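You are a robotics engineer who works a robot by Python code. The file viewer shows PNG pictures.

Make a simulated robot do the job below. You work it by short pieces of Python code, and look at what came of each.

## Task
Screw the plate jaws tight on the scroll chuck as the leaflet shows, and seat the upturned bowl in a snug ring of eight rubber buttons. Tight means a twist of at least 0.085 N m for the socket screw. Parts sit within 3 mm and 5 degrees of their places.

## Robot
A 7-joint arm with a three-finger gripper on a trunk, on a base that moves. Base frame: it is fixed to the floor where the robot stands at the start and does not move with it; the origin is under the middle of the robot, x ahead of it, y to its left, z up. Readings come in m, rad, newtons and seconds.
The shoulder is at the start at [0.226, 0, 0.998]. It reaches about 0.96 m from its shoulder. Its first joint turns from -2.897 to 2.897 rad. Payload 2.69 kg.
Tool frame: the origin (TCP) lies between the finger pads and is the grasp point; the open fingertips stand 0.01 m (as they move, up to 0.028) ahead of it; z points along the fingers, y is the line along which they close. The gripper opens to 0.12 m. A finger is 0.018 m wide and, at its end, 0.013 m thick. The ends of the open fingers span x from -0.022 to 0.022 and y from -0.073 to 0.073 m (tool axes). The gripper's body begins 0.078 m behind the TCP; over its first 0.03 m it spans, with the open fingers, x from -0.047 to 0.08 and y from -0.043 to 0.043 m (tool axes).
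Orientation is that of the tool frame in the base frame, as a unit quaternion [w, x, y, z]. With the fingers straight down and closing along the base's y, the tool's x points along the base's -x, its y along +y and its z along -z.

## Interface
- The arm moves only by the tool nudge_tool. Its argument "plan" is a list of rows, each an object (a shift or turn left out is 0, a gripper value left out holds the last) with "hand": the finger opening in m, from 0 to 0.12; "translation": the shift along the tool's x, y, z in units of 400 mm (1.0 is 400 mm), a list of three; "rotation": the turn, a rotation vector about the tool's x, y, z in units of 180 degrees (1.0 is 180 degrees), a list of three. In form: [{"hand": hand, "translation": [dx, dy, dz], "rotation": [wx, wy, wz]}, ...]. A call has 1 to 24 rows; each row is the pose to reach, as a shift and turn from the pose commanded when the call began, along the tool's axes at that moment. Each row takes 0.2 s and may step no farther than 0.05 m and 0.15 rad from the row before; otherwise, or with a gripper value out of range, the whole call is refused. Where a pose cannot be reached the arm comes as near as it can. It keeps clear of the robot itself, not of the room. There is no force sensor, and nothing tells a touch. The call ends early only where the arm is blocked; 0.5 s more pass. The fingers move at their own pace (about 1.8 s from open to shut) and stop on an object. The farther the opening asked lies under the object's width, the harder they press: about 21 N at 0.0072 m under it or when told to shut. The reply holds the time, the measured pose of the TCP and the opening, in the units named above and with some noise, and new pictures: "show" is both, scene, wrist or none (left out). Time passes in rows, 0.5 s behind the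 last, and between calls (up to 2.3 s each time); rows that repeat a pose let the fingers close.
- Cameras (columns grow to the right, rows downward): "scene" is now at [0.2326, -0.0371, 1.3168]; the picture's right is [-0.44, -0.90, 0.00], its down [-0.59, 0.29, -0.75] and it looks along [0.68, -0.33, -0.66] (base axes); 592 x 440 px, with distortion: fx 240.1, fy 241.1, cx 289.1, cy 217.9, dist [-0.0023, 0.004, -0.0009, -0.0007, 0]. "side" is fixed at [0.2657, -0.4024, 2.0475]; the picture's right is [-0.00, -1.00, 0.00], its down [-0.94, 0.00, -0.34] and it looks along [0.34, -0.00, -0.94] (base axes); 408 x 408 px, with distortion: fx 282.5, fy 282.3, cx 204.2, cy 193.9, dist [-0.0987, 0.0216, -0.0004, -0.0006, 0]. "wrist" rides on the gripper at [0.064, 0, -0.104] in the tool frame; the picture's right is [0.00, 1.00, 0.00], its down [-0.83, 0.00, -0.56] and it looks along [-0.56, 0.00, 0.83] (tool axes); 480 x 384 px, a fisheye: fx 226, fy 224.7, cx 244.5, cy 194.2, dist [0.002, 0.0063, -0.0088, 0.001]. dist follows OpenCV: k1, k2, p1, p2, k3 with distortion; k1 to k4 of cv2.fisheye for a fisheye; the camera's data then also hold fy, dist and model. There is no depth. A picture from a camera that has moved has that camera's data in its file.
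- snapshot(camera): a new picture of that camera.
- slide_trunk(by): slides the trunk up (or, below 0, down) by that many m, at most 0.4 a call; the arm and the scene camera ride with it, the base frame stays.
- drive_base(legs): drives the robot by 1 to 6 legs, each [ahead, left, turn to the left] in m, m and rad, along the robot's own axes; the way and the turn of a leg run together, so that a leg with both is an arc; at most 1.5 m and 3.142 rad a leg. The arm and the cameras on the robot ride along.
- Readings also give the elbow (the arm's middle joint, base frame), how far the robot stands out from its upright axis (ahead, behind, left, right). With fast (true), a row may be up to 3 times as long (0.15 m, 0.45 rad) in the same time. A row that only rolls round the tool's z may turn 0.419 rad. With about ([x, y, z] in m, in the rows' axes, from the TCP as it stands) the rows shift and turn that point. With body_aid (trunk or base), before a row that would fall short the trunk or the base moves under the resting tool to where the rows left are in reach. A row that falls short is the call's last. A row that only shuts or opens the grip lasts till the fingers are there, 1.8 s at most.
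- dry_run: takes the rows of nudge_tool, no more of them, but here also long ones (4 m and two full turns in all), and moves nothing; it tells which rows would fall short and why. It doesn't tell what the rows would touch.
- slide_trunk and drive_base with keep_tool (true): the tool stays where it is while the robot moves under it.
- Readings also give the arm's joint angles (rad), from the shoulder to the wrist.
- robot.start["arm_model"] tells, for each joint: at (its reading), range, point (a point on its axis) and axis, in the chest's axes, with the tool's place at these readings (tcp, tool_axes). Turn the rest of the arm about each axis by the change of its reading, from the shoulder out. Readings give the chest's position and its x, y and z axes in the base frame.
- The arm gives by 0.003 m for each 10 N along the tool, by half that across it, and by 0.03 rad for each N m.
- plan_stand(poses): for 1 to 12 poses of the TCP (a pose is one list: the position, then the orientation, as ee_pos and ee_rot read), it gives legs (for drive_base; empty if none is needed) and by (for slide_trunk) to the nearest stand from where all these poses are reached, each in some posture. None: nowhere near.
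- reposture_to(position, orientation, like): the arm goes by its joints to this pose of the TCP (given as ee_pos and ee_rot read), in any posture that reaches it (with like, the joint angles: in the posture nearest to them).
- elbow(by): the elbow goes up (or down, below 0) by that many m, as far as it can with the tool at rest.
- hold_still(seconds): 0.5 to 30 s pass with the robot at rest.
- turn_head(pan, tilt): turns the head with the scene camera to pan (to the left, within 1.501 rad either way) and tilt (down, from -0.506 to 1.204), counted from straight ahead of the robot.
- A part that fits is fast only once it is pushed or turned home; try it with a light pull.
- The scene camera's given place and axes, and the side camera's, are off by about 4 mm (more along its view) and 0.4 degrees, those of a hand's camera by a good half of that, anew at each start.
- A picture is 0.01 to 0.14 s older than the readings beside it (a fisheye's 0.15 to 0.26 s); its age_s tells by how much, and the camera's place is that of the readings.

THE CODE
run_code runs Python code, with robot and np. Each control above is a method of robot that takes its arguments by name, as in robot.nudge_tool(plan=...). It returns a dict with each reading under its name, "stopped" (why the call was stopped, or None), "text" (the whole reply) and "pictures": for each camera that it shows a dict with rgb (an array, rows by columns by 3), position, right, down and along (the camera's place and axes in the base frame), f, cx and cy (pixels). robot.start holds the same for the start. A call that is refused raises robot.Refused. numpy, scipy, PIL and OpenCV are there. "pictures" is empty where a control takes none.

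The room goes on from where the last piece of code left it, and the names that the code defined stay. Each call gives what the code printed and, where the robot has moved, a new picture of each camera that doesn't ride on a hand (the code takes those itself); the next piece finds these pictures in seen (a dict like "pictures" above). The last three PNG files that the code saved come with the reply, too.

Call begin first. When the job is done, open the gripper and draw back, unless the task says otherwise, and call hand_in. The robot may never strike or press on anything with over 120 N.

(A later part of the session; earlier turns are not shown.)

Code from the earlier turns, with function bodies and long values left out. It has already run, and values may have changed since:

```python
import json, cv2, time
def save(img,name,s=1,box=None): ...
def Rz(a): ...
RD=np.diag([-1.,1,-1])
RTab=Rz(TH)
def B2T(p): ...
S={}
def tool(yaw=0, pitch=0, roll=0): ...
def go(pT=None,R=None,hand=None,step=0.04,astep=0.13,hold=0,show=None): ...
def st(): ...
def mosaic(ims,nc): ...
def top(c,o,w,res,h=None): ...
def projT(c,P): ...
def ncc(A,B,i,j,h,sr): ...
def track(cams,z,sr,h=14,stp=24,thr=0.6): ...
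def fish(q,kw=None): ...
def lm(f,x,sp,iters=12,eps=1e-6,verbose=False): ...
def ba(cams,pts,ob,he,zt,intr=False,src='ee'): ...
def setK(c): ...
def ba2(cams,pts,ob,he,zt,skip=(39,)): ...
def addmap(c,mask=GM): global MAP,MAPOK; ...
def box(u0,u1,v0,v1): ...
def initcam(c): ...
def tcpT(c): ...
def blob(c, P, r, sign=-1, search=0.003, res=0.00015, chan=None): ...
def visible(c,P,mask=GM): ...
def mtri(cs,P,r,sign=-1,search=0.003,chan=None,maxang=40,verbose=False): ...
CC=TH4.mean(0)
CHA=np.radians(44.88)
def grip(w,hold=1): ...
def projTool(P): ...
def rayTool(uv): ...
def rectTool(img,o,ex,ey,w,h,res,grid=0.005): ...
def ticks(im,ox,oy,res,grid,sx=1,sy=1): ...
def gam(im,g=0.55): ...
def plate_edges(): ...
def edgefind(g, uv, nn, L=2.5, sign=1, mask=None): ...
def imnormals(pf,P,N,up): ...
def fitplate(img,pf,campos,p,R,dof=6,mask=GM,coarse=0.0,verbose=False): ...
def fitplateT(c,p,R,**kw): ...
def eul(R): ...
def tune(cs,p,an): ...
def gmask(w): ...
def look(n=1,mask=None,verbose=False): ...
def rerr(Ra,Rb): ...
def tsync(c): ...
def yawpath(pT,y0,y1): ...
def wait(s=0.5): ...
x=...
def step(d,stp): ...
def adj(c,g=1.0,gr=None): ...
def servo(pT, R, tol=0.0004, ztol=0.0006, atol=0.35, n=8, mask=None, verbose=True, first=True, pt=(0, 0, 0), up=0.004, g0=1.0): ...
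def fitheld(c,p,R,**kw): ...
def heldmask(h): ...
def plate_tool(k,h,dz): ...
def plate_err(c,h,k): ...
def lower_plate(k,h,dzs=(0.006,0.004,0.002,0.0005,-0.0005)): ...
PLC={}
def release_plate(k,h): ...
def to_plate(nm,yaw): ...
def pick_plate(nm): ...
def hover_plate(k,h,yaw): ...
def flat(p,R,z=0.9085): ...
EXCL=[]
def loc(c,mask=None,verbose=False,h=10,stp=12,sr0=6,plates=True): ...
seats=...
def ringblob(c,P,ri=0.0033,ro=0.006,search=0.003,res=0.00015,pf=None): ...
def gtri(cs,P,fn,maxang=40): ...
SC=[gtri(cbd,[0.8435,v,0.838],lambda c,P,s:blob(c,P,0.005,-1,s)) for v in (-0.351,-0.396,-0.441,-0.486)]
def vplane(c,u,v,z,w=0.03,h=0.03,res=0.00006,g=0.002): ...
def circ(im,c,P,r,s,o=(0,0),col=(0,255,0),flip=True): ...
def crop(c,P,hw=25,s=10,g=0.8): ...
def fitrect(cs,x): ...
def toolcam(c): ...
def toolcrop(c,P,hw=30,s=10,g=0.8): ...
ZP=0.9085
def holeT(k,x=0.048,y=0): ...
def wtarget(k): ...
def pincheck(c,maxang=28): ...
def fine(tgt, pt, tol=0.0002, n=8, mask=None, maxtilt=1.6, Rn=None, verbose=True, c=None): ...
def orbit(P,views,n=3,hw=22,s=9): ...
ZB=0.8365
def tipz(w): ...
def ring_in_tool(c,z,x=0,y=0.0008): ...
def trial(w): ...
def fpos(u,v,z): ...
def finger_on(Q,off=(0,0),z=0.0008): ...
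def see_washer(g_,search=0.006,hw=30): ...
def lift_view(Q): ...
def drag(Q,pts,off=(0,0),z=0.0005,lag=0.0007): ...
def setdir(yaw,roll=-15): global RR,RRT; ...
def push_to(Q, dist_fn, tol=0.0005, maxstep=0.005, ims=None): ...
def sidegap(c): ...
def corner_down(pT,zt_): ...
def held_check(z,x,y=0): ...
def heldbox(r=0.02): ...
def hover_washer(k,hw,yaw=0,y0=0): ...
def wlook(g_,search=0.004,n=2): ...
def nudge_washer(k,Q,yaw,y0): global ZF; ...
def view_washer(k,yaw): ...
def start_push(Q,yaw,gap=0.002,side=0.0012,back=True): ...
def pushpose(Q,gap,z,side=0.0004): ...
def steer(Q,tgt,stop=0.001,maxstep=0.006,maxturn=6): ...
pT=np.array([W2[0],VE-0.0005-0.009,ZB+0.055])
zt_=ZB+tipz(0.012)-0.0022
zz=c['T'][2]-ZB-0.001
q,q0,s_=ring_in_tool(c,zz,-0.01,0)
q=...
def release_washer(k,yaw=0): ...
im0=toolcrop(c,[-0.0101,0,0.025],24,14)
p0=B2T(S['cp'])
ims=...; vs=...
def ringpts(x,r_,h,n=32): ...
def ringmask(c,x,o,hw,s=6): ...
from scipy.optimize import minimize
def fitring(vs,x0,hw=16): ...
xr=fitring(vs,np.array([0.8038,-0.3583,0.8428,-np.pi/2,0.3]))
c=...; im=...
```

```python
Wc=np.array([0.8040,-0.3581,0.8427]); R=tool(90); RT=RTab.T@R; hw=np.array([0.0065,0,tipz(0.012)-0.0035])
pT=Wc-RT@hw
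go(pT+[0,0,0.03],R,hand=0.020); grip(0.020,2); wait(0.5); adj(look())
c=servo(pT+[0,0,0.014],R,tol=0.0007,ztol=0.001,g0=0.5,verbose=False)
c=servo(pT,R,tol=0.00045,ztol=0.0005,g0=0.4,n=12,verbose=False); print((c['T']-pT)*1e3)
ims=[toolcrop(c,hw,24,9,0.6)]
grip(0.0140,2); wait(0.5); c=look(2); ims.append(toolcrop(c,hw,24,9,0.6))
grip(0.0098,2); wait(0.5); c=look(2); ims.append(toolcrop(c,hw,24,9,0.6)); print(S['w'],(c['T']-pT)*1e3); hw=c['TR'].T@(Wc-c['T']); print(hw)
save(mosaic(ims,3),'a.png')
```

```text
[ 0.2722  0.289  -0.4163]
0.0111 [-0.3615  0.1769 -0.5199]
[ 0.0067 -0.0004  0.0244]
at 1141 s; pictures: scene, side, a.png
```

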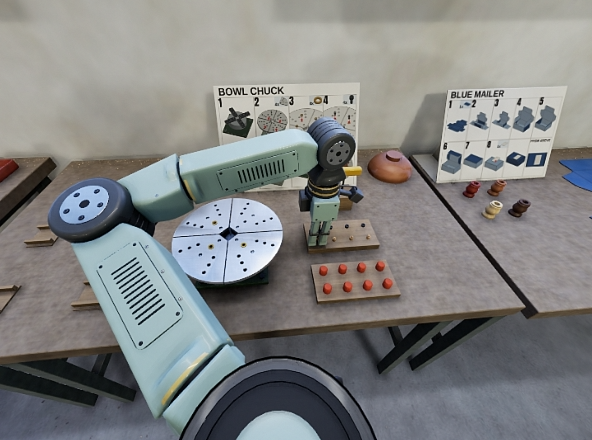

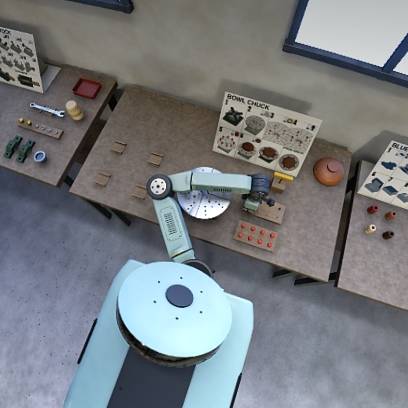

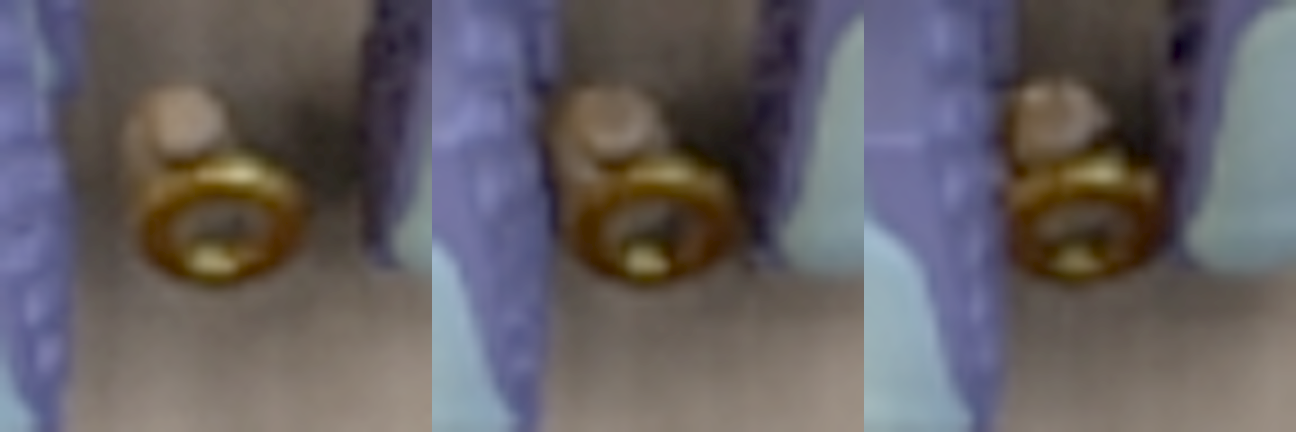

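```python
go(B2T(S['cp'])+[0,-0.001,0.004],step=0.001); go(B2T(S['cp'])+[0,0,0.016],step=0.003); wait(0.5); c=look(3); print(S['w'])
def held_ring(c,x0):
    ct=toolcam(c); o=np.round(projT(ct,x0[:3])).astype(int)-16; p=c['rgb'][o[1]:o[1]+32,o[0]:o[0]+32].astype(float)
    m=np.clip(((p[...,1]-p[...,2])/(p[...,1]+10)-0.25)/0.25,0,1)
    mk=lambda y:x0+np.array([y[0]*1e-3,y[1]*1e-3,0,0,y[2]*0.1])
    s=minimize(lambda y:((ringmask(ct,mk(y),o,16)-m)**2).sum(),np.zeros(3),method='Powell',options=dict(xtol=0.02,ftol=1e-4)); x=mk(s.x)
    im,o=crop(ct,x0[:3],22,12,0.7); im2=im.copy()
    for r_ in (.006,.0032):
        uv=(np.array([479,383])-projT(ct,ringpts(x,r_,.0008))-o+.5)*12-.5; cv2.polylines(im2,[np.round(uv*16).astype(np.int32)],True,(0,255,0),1,cv2.LINE_AA,4)
    print('centre',RD@x[:3]*1e3,'from upright',np.degrees(x[4])); return x,mosaic([im,im2],2)
xh_,im=held_ring(c,np.r_[RD@[0.0067,0,0.0244],np.pi,0.25]); save(im,'a.png')
```

```text
0.0111
centre [ 7.189   0.1658 24.4   ] from upright 12.689002203683442
at 1144 s; pictures: scene, side, a.png
```

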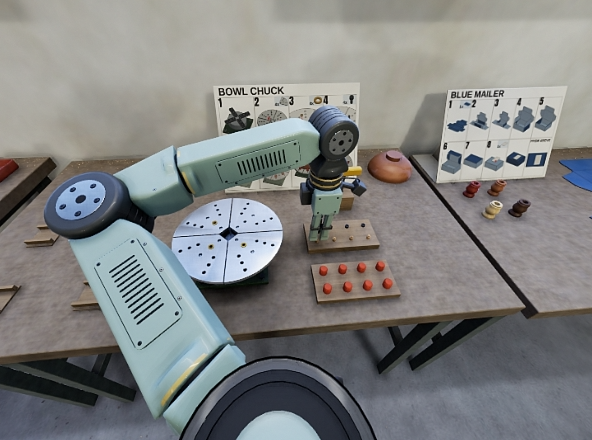

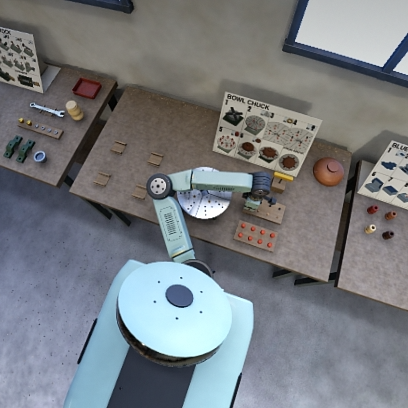

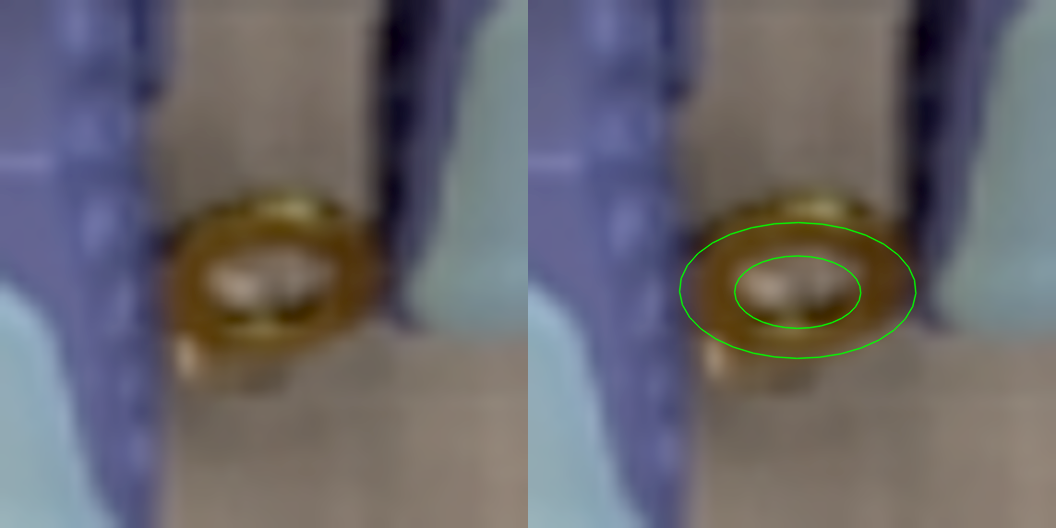

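```python
hw=np.array([0.007,0,0.0244]); R=tool(90); RT=RTab.T@R
p0=B2T(S['cp']); go([p0[0],p0[1],0.965],step=0.02); A=np.array([0.828,-0.1945,ZP])
pT=A-RT@[hw[0],0,0]; go([pT[0],pT[1],0.965],R,step=0.025); wait(0.5); c=look(2,mask=heldbox(),verbose=True); adj(c)
xh_,im=held_ring(c,xh_); ims=[im]
pT[2]=ZP+0.0244+0.006+0.001; c=servo(pT,R,tol=0.001,ztol=0.0005,mask=heldbox(),g0=0.5,verbose=False)
for dv,h_ in ((0.0025,0.0053),(0.005,0.0046),(0.0075,0.0040)):
    go([pT[0],pT[1]+dv,ZP+0.0244+h_],step=0.0007); wait(0.5); c=look(2,mask=heldbox()); print('centre height',(c['T'][2]-0.0244-ZP)*1e3,S['w'])
    x0=xh_.copy(); x0[4]=np.arccos(min(h_/0.0065,1)); xh_,im=held_ring(c,x0); ims.append(im)
save(mosaic(ims,2),'a.png',0.7)
```

```text
loc n 186 320 mad 0.070 d [-0.2371 -0.6566  0.2134] [-0.0431  0.0056  0.0069] sig [0.0474 0.0425 0.0287]
centre [ 4.9031 -0.3892 24.4   ] from upright -23.84256928903668
centre height 6.052278186380766 0.0111
centre [ 4.4312  0.1323 24.4   ] from upright -23.878555662120508
centre height 5.857999088753618 0.0111
centre [ 4.3401 -0.4484 24.4   ] from upright -24.173905294510185
centre height 5.827342955318171 0.0111
centre [-23.0763  -0.4484  24.4   ] from upright 52.02012755514801
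at 1155 s; pictures: scene, side, a.png
```

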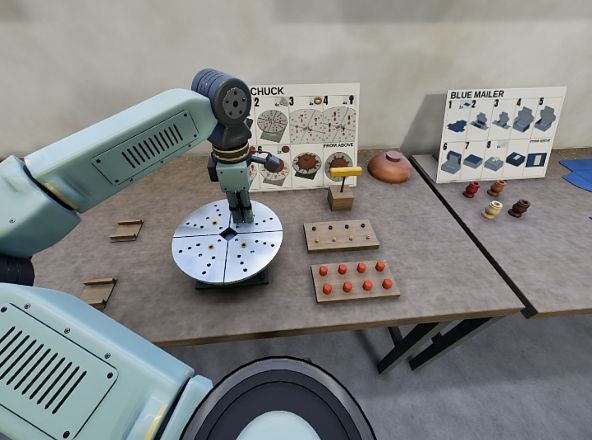

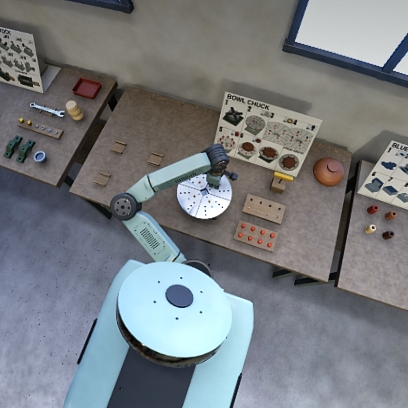

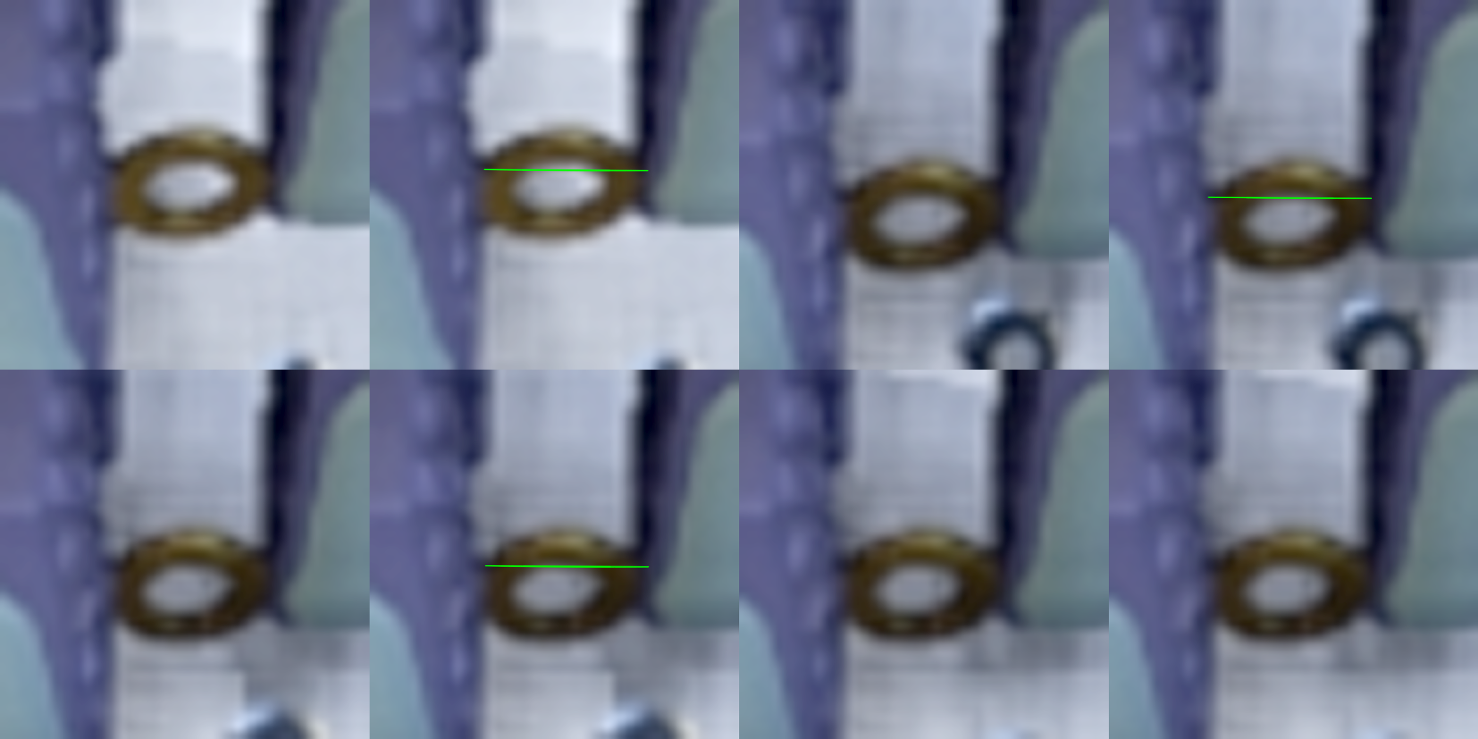

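```python
go(B2T(S['cp'])+[0,0,0.004],step=0.001); p0=B2T(S['cp']); go([p0[0],p0[1],0.965],step=0.01)
E=np.array([0.8015,-0.3527-0.0022,0.8485])
def swingpose(th,r_=0.0052):
    t=np.radians(th); P=r_*np.array([np.sin(t),0,np.cos(t)])+0.0008*np.array([-np.cos(t),0,np.sin(t)]); return E-RT@(hw+P)
p=swingpose(20)+[0,-0.004,0]; go([p[0],p[1],0.965],R,step=0.025); go(p+[0,0,0.02],step=0.02); wait(0.5); c=look(3,mask=heldbox()); adj(c)
xh_,im=held_ring(c,np.r_[RD@[0.007,0,0.0244],np.pi,0.35]); ims=[im]
c=servo(p,R,tol=0.0006,ztol=0.0005,mask=heldbox(),g0=0.5,verbose=False)
for th in (20,35,50):
    go(swingpose(th),step=0.0007); wait(0.5); c=look(2,mask=heldbox()); print(th,np.round((c['T']-swingpose(th))*1e3,2),S['w']); ims.append(toolcrop(c,hw,22,12,0.7))
save(mosaic([ims[0],mosaic(ims[1:],3)],1),'a.png')
```

```text
centre [ 7.1396  0.1791 24.4   ] from upright 11.061878250581522
20 [ 0.25 -0.4   0.08] 0.0111
35 [-0.37  0.06  1.09] 0.0111
50 [-0.4  -0.45  1.62] 0.0111
at 1171 s; pictures: scene, side, a.png
```

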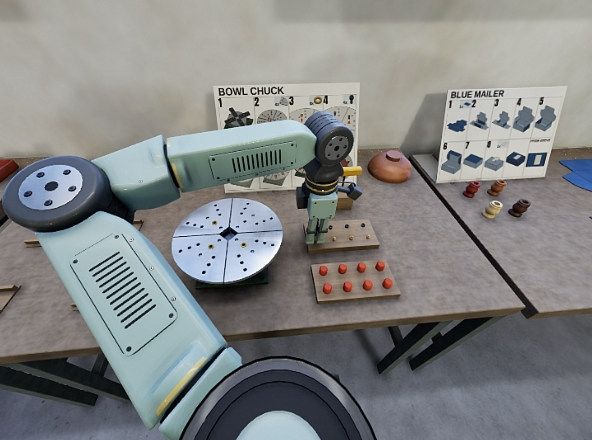

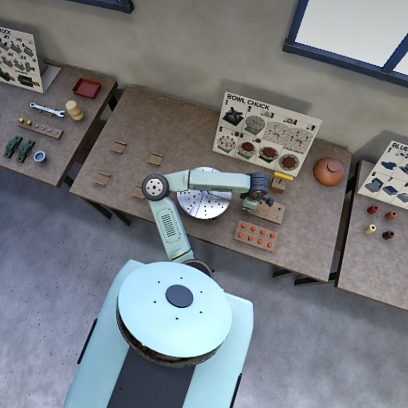

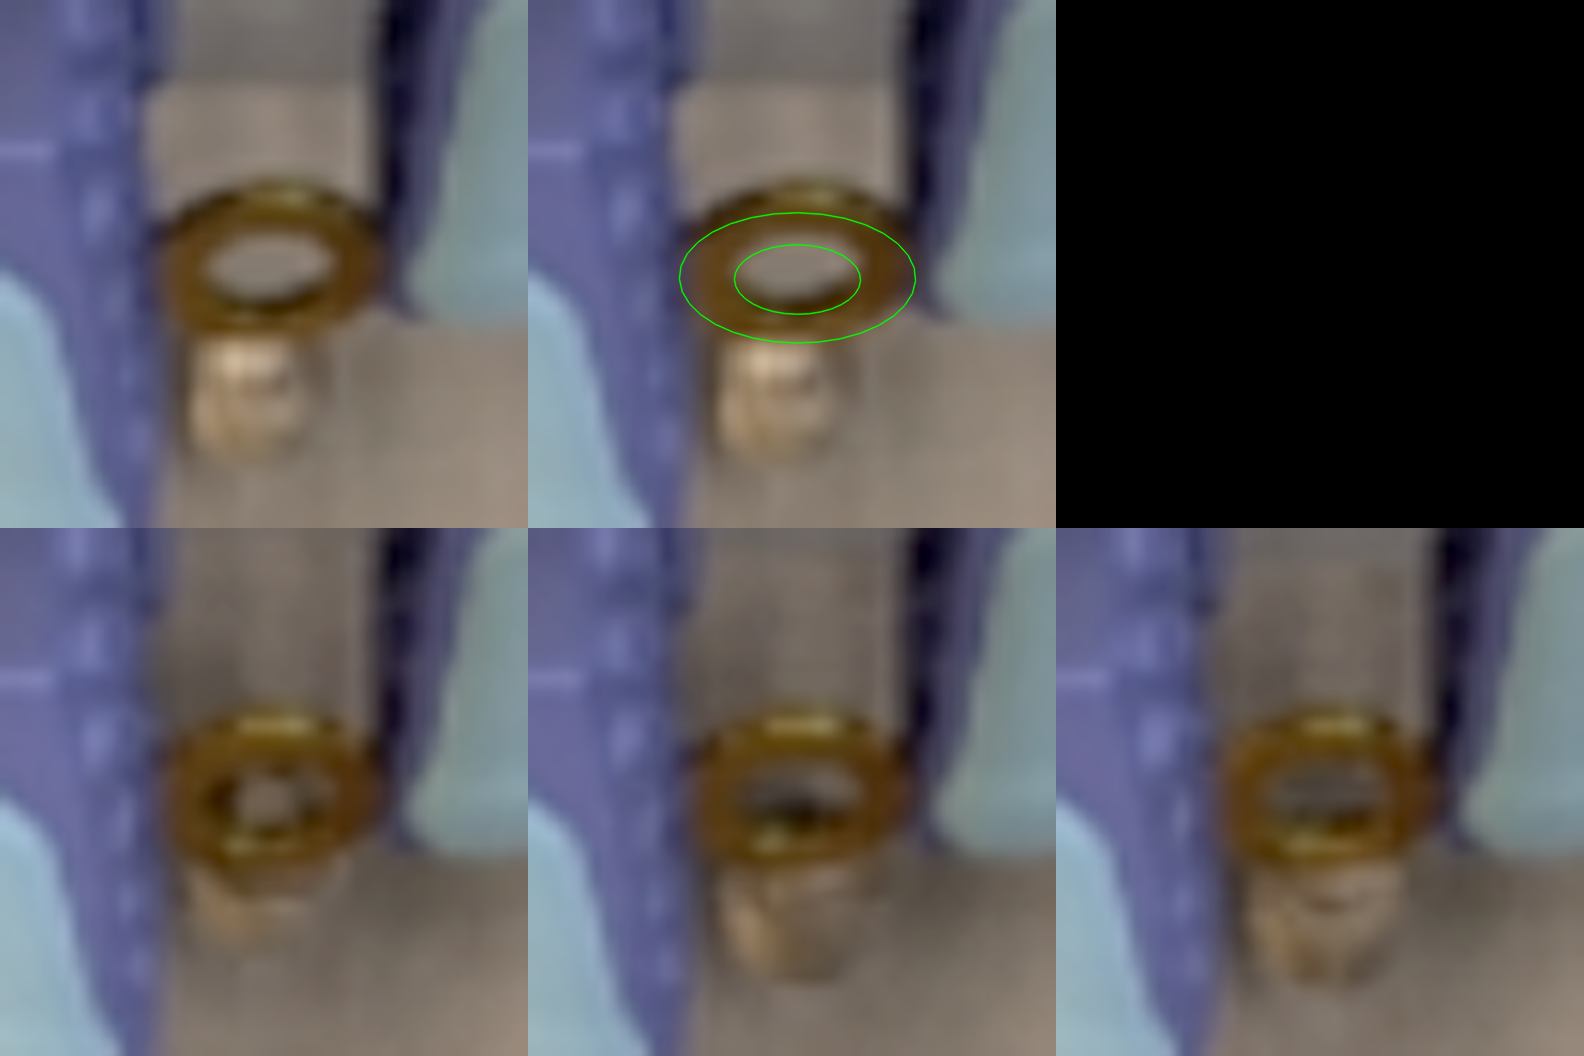

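```python
import time, inspect
print(st())
print(S['p'],S['w'])
```

```text
T [ 0.802  -0.3448  0.8787] cmd [ 0.8015 -0.3444  0.8769] rot err deg [-0.0399 -0.1441 -0.1276] w 0.0111 q [-0.829  1.855  1.388  2.121  1.234  1.574  0.265] t 1170.9
None
[ 0.6414 -0.5922  0.8787] 0.0111
at 1171 s; pictures: none, as the robot has not moved
```

```python
c=look(2)
save(c['rgb'],'w.png',2)
print(c.keys())
```

```text
dict_keys(['position', 'right', 'down', 'along', 'f', 'cx', 'cy', 'fy', 'dist', 'model', 'age_s', 'rgb', 'tp', 'tR', 'q', 'cp', 'cR', 'w', 'n', 'sig', 'mad', 'T', 'TR', 'dx', 'mask'])
at 1171 s; pictures: w.png
```

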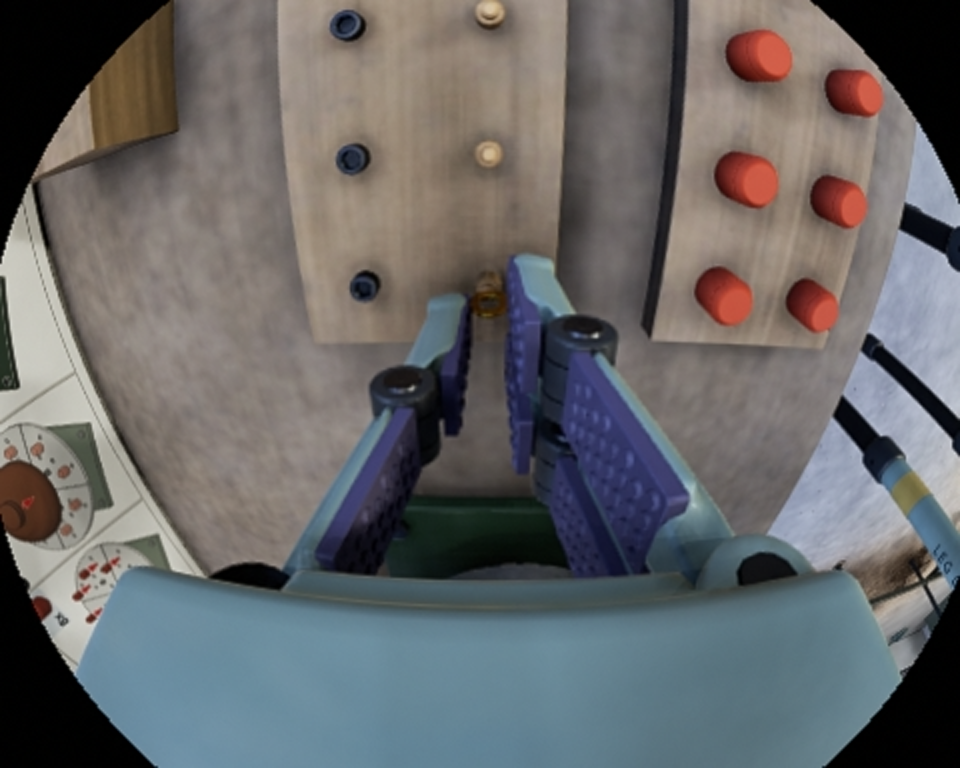

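```python
go(B2T(S['cp'])+[0,0,0.006],step=0.002); go(B2T(S['cp'])+[0,0,0.03],step=0.01); wait(0.5)
c=look(4,mask=heldbox(),verbose=True)
print(x0 if 'x0' in globals() else None, x if 'x' in globals() else None)
```

```text
loc n 150 0 mad 0.083 d [-0.0784 -0.4421 -0.3055] [-0.0745  0.0722 -0.0557] sig [0.0545 0.0485 0.036 ]
[-0.0043 -0.0004 -0.0244  3.1416  0.9079] 0
at 1173 s; pictures: scene, side
```

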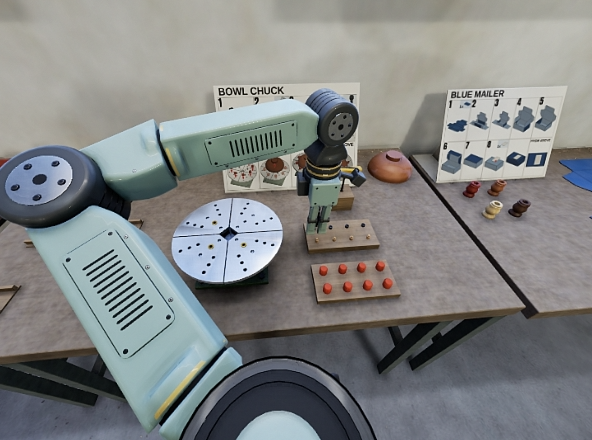

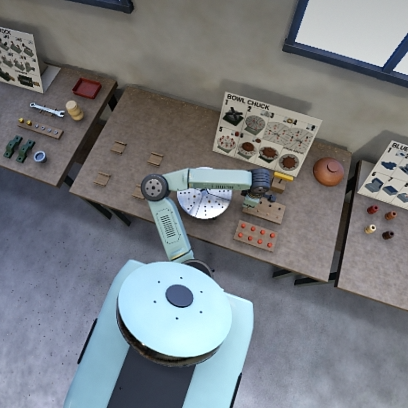

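```python
xx,im=held_ring(c,np.array([-0.007,-0.0002,-0.0244,np.pi,0.3]))
save(im,'a.png'); print(xx)
```

```text
centre [ 7.1106  0.154  24.4   ] from upright 10.246610836634876
[-0.0071  0.0002 -0.0244  3.1416  0.1788]
at 1173 s; pictures: a.png
```

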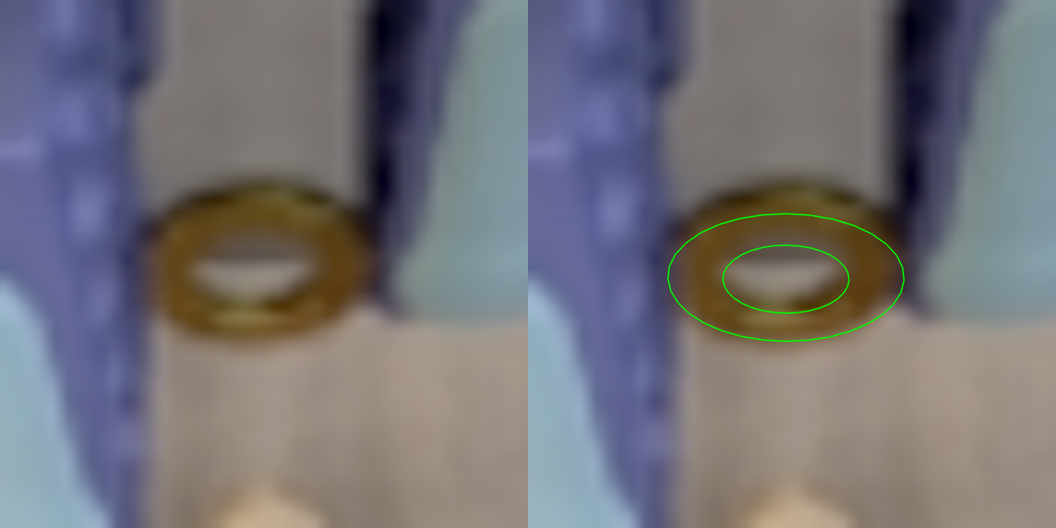

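```python
p0=B2T(S['cp']); go([p0[0],p0[1],0.965],step=0.02)
R=tool(90,-5); RT=RTab.T@R; print(RT)
rim=np.array([0.0073,0.0002,0.0304])
t=wtarget(3); xh=np.array([0,-1,0]); yh=RT[:,1]
tg=t+0.0055*xh-0.0004*yh
pT=tg-RT@rim
go([pT[0],pT[1],0.965],R,step=0.025,astep=0.08); wait(0.5)
c=look(3,mask=heldbox(),verbose=True); adj(c); o=seats(c); PLC.update(o)
t=wtarget(3); tg=t+0.0055*xh-0.0004*yh; pT=tg-RT@rim
corner=RT@np.array([-0.022,0.006,0.0284]); print('corner rel rim',corner-RT@rim)
pT[2]=ZP-corner[2]+0.004; go(pT,R,step=0.01); wait(0.5); c=look(2,mask=heldbox(),verbose=True); adj(c,0.5)
save(c['rgb'][::-1,::-1],'a.png',2)
```

```text
[[-0.     -1.     -0.    ]
 [-0.9962  0.     -0.0872]
 [ 0.0872  0.     -0.9962]]
loc n 181 337 mad 0.067 d [-0.5172 -0.3445  0.2882] [-0.0891 -0.11    0.0005] sig [0.0476 0.0426 0.0343]
   3 [-0.81  0.35  0.  ] [ 0.    0.   -0.08]   2 [-0.86  0.2   0.  ] [0.   0.   0.02]   1 [-0.03 -1.14  0.  ] [ 0.    0.   -0.76]   0 [-0.15  0.86  0.  ] [ 0.    0.   -0.09]
corner rel rim [-0.0058  0.0294 -0.0006]
loc n 150 376 mad 0.065 d [-1.0518 -0.5261 -0.3138] [-0.0858  0.0503 -0.078 ] sig [0.034  0.0318 0.0324]
at 1178 s; pictures: scene, side, a.png
```

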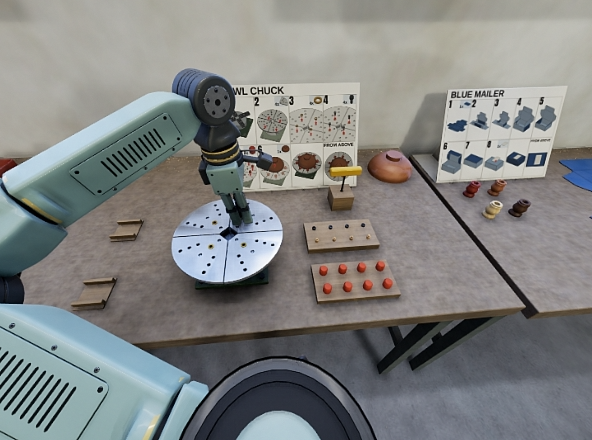

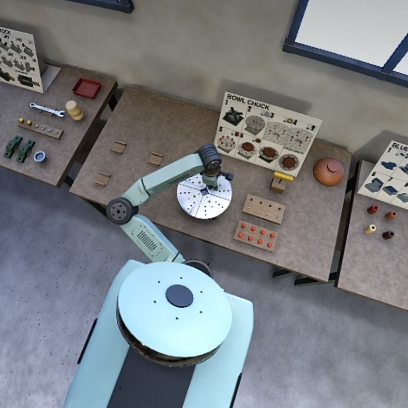

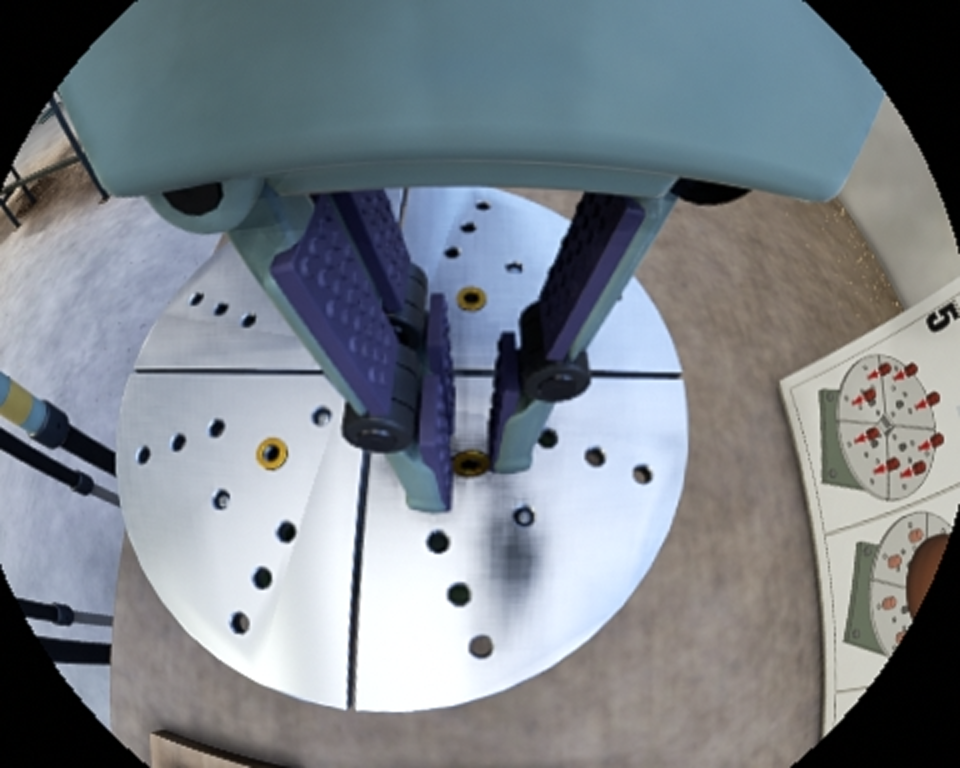

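```python
pT[2]=ZP-corner[2]+0.0004
c=servo(pT,R,tol=0.0006,ztol=0.0005,atol=0.6,mask=heldbox(),pt=rim,g0=0.4,n=8,up=0.003,verbose=True)
print('rim',(c['T']+c['TR']@rim-tg)*1e3)
im0=crop(c,t,30,8)[0]
grip(0.0145,2); wait(0.5); c=look(2); im1=crop(c,t,30,8)[0]; print(S['w'])
save(mosaic([im0,im1],2),'a.png')
```

```text
servo 0 e mm [-0.07 -0.82  0.28] deg [ 0.14 -0.18 -0.11] n 185
 servo 1 e mm [-0.05 -0.77  0.05] deg [ 0.16 -0.17 -0.11] n 185
 servo 2 e mm [ 0.07  0.61 -0.01] deg [ 0.15 -0.15 -0.11] n 185
 servo 3 e mm [-0.07  0.76  0.13] deg [ 0.16  0.33 -0.1 ] n 185
 servo 4 e mm [-0.16 -0.37  0.01] deg [ 0.19  0.36 -0.09] n 186
rim [0.1602 0.3688 0.947 ]
0.0147
at 1186 s; pictures: scene, side, a.png
```

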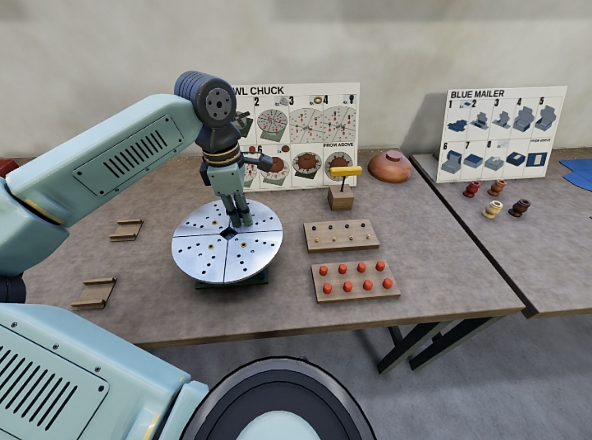

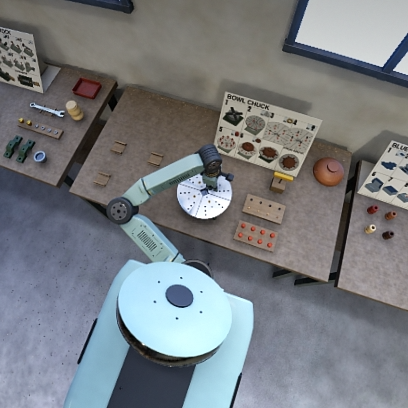

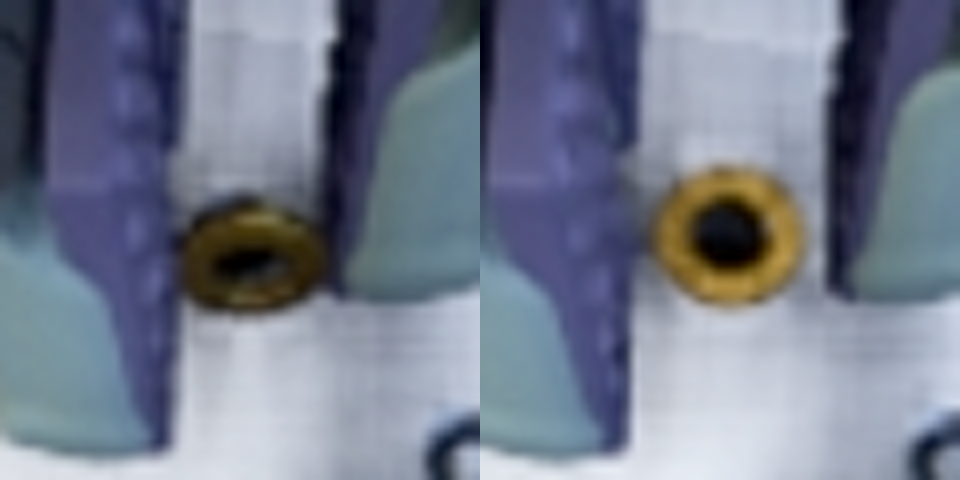

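```python
grip(0.019,2); go(B2T(S['cp'])+[0,0,0.006],step=0.002)
EXCL.append((wtarget(3),0.009,0.009))
c=view_washer(3,90); PLC.update(seats(c))
ims=[]
cw={}
for k,yaw in ((3,90),(0,90),(1,90),(2,90)):
    c=view_washer(k,yaw); PLC.update(seats(c)); cw[k]=c
    im=gam(top(c,wtarget(k)+[0,0,0.0012],0.03,0.0001),0.7); ims.append(im)
save(mosaic(ims,4),'a.png')
```

```text
loc n 125 474 mad 0.060 d [-0.0366 -0.7219 -0.2051] [-0.1436  0.0472 -0.0331] sig [0.0401 0.0365 0.0455]
washer - thread [-0.0086  0.4021] - hole [0.8452 0.0097] 0.049972456
   3 [-0.89  0.16  0.  ] [ 0.    0.   -0.01]   2 [-0.97  0.06  0.  ] [ 0.    0.   -0.04]   1 [-0.41 -0.24  0.  ] [ 0.    0.   -0.01]   0 [-0.38  0.83  0.  ] [0.  0.  0.3]
loc n 123 481 mad 0.066 d [-0.1903 -0.3075  0.5051] [-0.0287  0.0497 -0.1116] sig [0.0389 0.0343 0.0427]
washer - thread [-0.034   0.3195] - hole [0.9022 0.1155] 0.05064637
   3 [-0.93  0.12  0.  ] [ 0.    0.   -0.01]   2 [-0.97 -0.03  0.  ] [ 0.    0.   -0.06]   1 [-0.42 -0.33  0.  ] [ 0.    0.   -0.06]   0 [-0.44  0.96  0.  ] [0.   0.   0.28]
loc n 198 395 mad 0.084 d [-0.6454 -0.4591 -0.4151] [-0.0274  0.0289  0.1097] sig [0.0368 0.0391 0.0375]
washer - thread [-0.1206  0.1285] - hole [ 0.3327 -0.7639] 0.04854707
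   3 [-0.82  0.21  0.  ] [ 0.    0.   -0.01]   2 [-1.05  0.11  0.  ] [0.   0.   0.13]   1 [-0.3  -0.23  0.  ] [0.   0.   0.33]   0 [-0.36  0.52  0.  ] [0.   0.   0.02]
loc n 82 420 mad 0.051 d [-0.136   0.0028  0.4783] [-0.026  -0.0397  0.037 ] sig [0.0406 0.0404 0.0588]
washer - thread [-0.452  -0.7231] - hole [-0.1418 -0.4802] 0.052866384
   3 [-0.96  0.17  0.  ] [ 0.    0.   -0.13]   2 [-87.69  21.91   0.  ] [  -0.     -0.   -141.08]   1 [-0.3 -0.3  0. ] [0.   0.   0.24]   0 [-0.33  0.55  0.  ] [ 0.  0. -0.]
loc n 13 363 mad 0.071 d [-0.4195 -0.1726  0.519 ] [ 0.0727 -0.034   0.0588] sig [0.0893 0.0655 0.0708]
washer - thread [-29.4971  14.3249] - hole [58.1206 -7.6124] 7.902682e-10
   3 [-1.09  0.2   0.  ] [ 0.    0.   -0.06]   2 [-87.49  23.67   0.  ] [  -0.     -0.   -140.67]   1 [-0.28 -0.37  0.  ] [0.   0.   0.12]   0 [-0.24  0.56  0.  ] [0.   0.   0.03]
at 1198 s; pictures: scene, side, a.png
```

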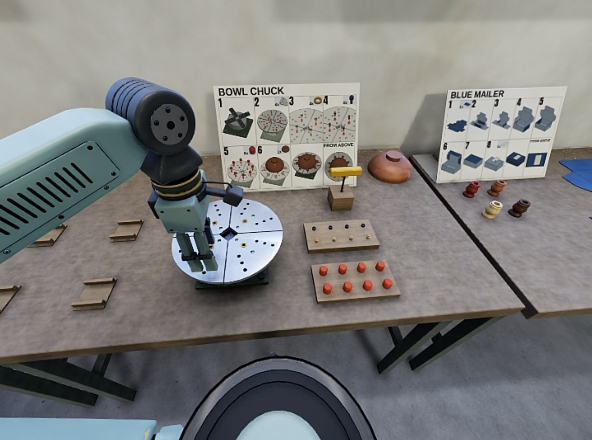

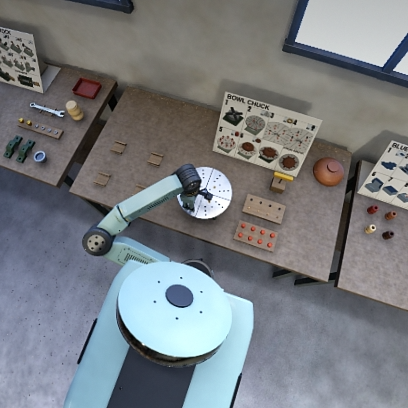

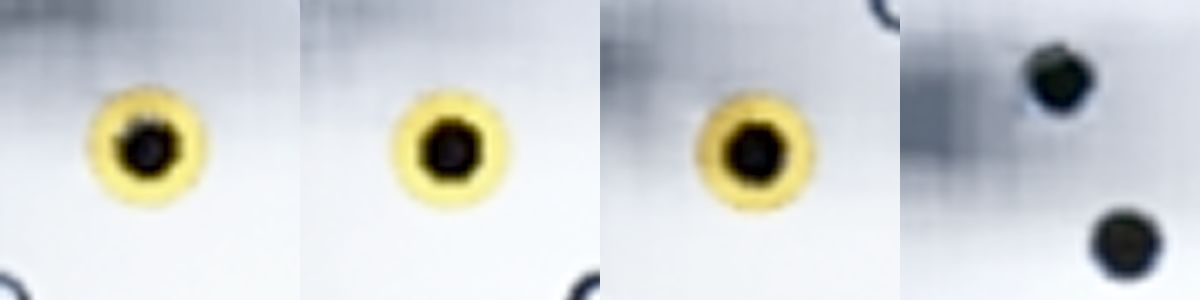

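```python
PLC[2]=(np.array([CC[0]-0.0009,CC[1]+0.0001,ZP]),Rz(CHA+np.pi))
def reseat(c):
    for k,(p,R_) in seats(c).items():
        Rp=Rz(CHA+k*np.pi/2); pp=np.array([CC[0],CC[1],ZP])
        if np.linalg.norm(p+R_@[0.048,0,0]-pp-Rp@[0.048,0,0])<0.002 and abs(rerr(R_,Rp)[2])<2: PLC[k]=(p,R_)
c=view_washer(2,90); reseat(c); cw[2]=c
save(c['rgb'][::-1,::-1],'a.png',2)
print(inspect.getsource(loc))
```

```text
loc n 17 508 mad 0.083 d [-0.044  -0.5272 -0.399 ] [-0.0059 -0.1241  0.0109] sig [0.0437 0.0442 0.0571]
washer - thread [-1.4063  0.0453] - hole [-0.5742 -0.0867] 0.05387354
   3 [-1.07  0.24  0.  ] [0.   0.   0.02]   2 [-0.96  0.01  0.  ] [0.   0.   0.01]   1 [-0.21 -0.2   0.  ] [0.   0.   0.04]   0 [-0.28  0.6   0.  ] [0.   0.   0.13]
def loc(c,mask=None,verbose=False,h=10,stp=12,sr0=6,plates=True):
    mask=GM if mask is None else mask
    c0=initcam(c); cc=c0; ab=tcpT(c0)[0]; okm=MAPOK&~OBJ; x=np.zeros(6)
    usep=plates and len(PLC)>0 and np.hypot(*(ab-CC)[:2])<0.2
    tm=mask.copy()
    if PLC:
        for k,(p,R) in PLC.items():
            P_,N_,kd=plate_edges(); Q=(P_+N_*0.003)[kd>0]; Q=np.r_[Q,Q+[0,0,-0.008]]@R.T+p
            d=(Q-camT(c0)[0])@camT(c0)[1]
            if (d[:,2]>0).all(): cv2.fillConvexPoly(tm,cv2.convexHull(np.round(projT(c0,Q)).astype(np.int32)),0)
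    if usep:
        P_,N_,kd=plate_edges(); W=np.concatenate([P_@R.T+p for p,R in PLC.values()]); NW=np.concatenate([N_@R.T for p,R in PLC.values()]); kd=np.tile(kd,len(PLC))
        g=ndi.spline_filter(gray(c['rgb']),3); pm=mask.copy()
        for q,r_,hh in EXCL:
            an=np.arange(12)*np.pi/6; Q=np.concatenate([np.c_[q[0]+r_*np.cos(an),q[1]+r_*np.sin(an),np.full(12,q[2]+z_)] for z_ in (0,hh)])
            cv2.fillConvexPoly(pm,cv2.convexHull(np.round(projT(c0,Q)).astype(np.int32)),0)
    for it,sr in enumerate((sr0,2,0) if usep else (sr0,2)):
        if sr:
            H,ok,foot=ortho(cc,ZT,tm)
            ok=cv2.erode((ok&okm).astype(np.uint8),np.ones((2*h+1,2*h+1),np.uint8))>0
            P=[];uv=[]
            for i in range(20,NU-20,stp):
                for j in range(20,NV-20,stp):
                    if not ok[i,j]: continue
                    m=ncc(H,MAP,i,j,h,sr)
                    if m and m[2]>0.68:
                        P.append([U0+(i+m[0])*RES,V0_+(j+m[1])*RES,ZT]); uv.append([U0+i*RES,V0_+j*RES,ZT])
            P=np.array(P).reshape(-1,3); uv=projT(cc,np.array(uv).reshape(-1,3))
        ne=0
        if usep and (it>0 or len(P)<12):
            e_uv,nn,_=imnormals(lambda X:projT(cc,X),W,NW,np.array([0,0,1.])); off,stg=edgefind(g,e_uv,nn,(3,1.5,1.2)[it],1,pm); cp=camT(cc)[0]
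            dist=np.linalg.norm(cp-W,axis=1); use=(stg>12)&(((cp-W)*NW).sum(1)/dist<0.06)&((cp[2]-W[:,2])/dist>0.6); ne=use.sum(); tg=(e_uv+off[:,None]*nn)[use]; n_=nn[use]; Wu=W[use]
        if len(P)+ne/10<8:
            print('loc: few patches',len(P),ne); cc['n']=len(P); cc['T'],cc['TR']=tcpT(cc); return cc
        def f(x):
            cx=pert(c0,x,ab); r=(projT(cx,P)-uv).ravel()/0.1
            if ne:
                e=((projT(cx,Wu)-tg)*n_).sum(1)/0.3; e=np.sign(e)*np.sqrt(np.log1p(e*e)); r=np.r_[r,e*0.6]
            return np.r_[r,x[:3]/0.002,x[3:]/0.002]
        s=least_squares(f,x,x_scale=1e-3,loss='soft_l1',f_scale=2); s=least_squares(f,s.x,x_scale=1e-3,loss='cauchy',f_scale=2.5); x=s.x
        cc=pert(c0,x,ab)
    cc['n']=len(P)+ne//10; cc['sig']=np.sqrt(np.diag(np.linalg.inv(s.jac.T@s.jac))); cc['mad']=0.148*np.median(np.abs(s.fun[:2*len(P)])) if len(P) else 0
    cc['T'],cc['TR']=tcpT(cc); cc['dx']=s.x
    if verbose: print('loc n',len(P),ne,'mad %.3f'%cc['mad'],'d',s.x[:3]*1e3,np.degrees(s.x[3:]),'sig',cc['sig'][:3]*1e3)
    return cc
at 1200 s; pictures: scene, side, a.png
```

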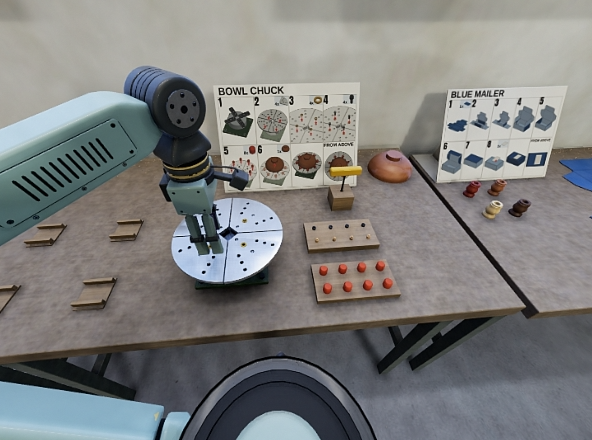

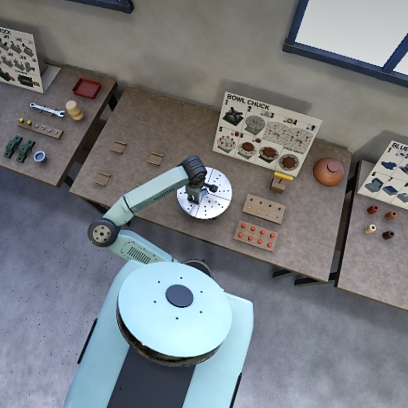

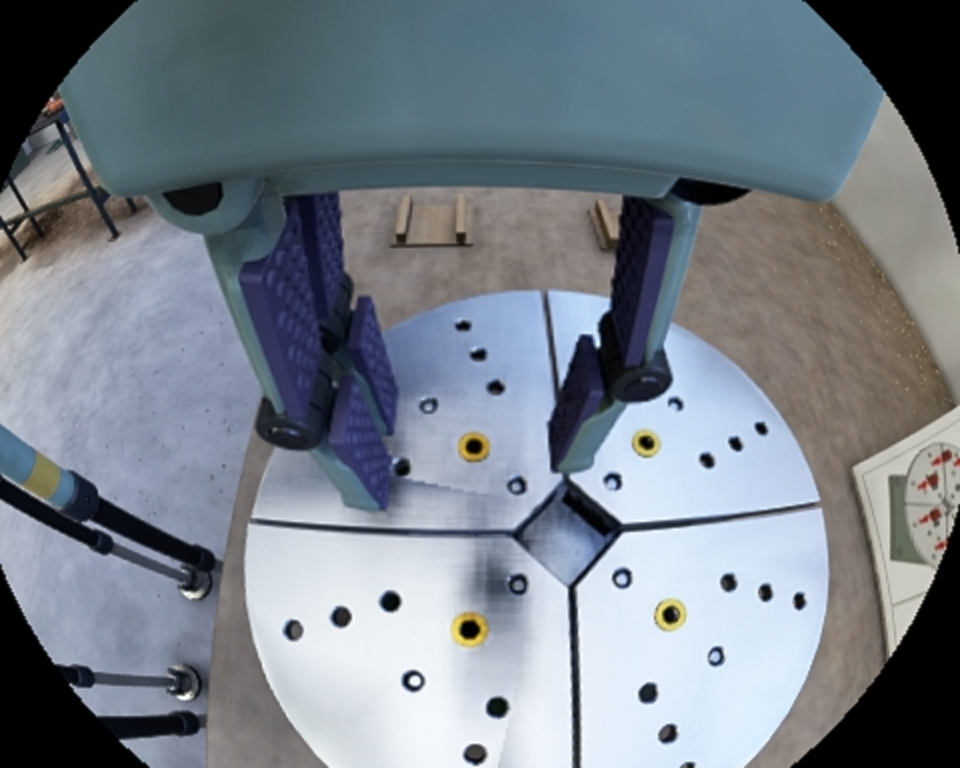

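```python
print(SC)
p0=B2T(S['cp']); go([p0[0],p0[1],0.975],step=0.02)
s=np.array(SC[0]); go([s[0],s[1],0.975],tool(0),hand=0.03)
go([s[0],s[1]-0.001,ZB+0.0287+0.02],tool(0),step=0.02); wait(1)
c=look(3,verbose=True); adj(c)
im,o=crop(c,s,25,12); 
for r_ in (0.005,): circ(im,c,s,r_,12,o); circ(im,c,[s[0],s[1],ZB],r_,12,o,(255,0,0))
save(im,'a.png'); save(c['rgb'][::-1,::-1],'b.png',2)
```

```text
[array([ 0.8437, -0.3528,  0.8388]), array([ 0.8437, -0.3967,  0.8388]), array([ 0.8436, -0.4406,  0.8388]), array([ 0.8437, -0.4848,  0.8386])]
loc n 138 0 mad 0.093 d [ 0.2346 -0.2538 -0.3688] [ 0.0475 -0.0244  0.0047] sig [0.0256 0.0328 0.0313]
at 1206 s; pictures: scene, side, a.png, b.png
```

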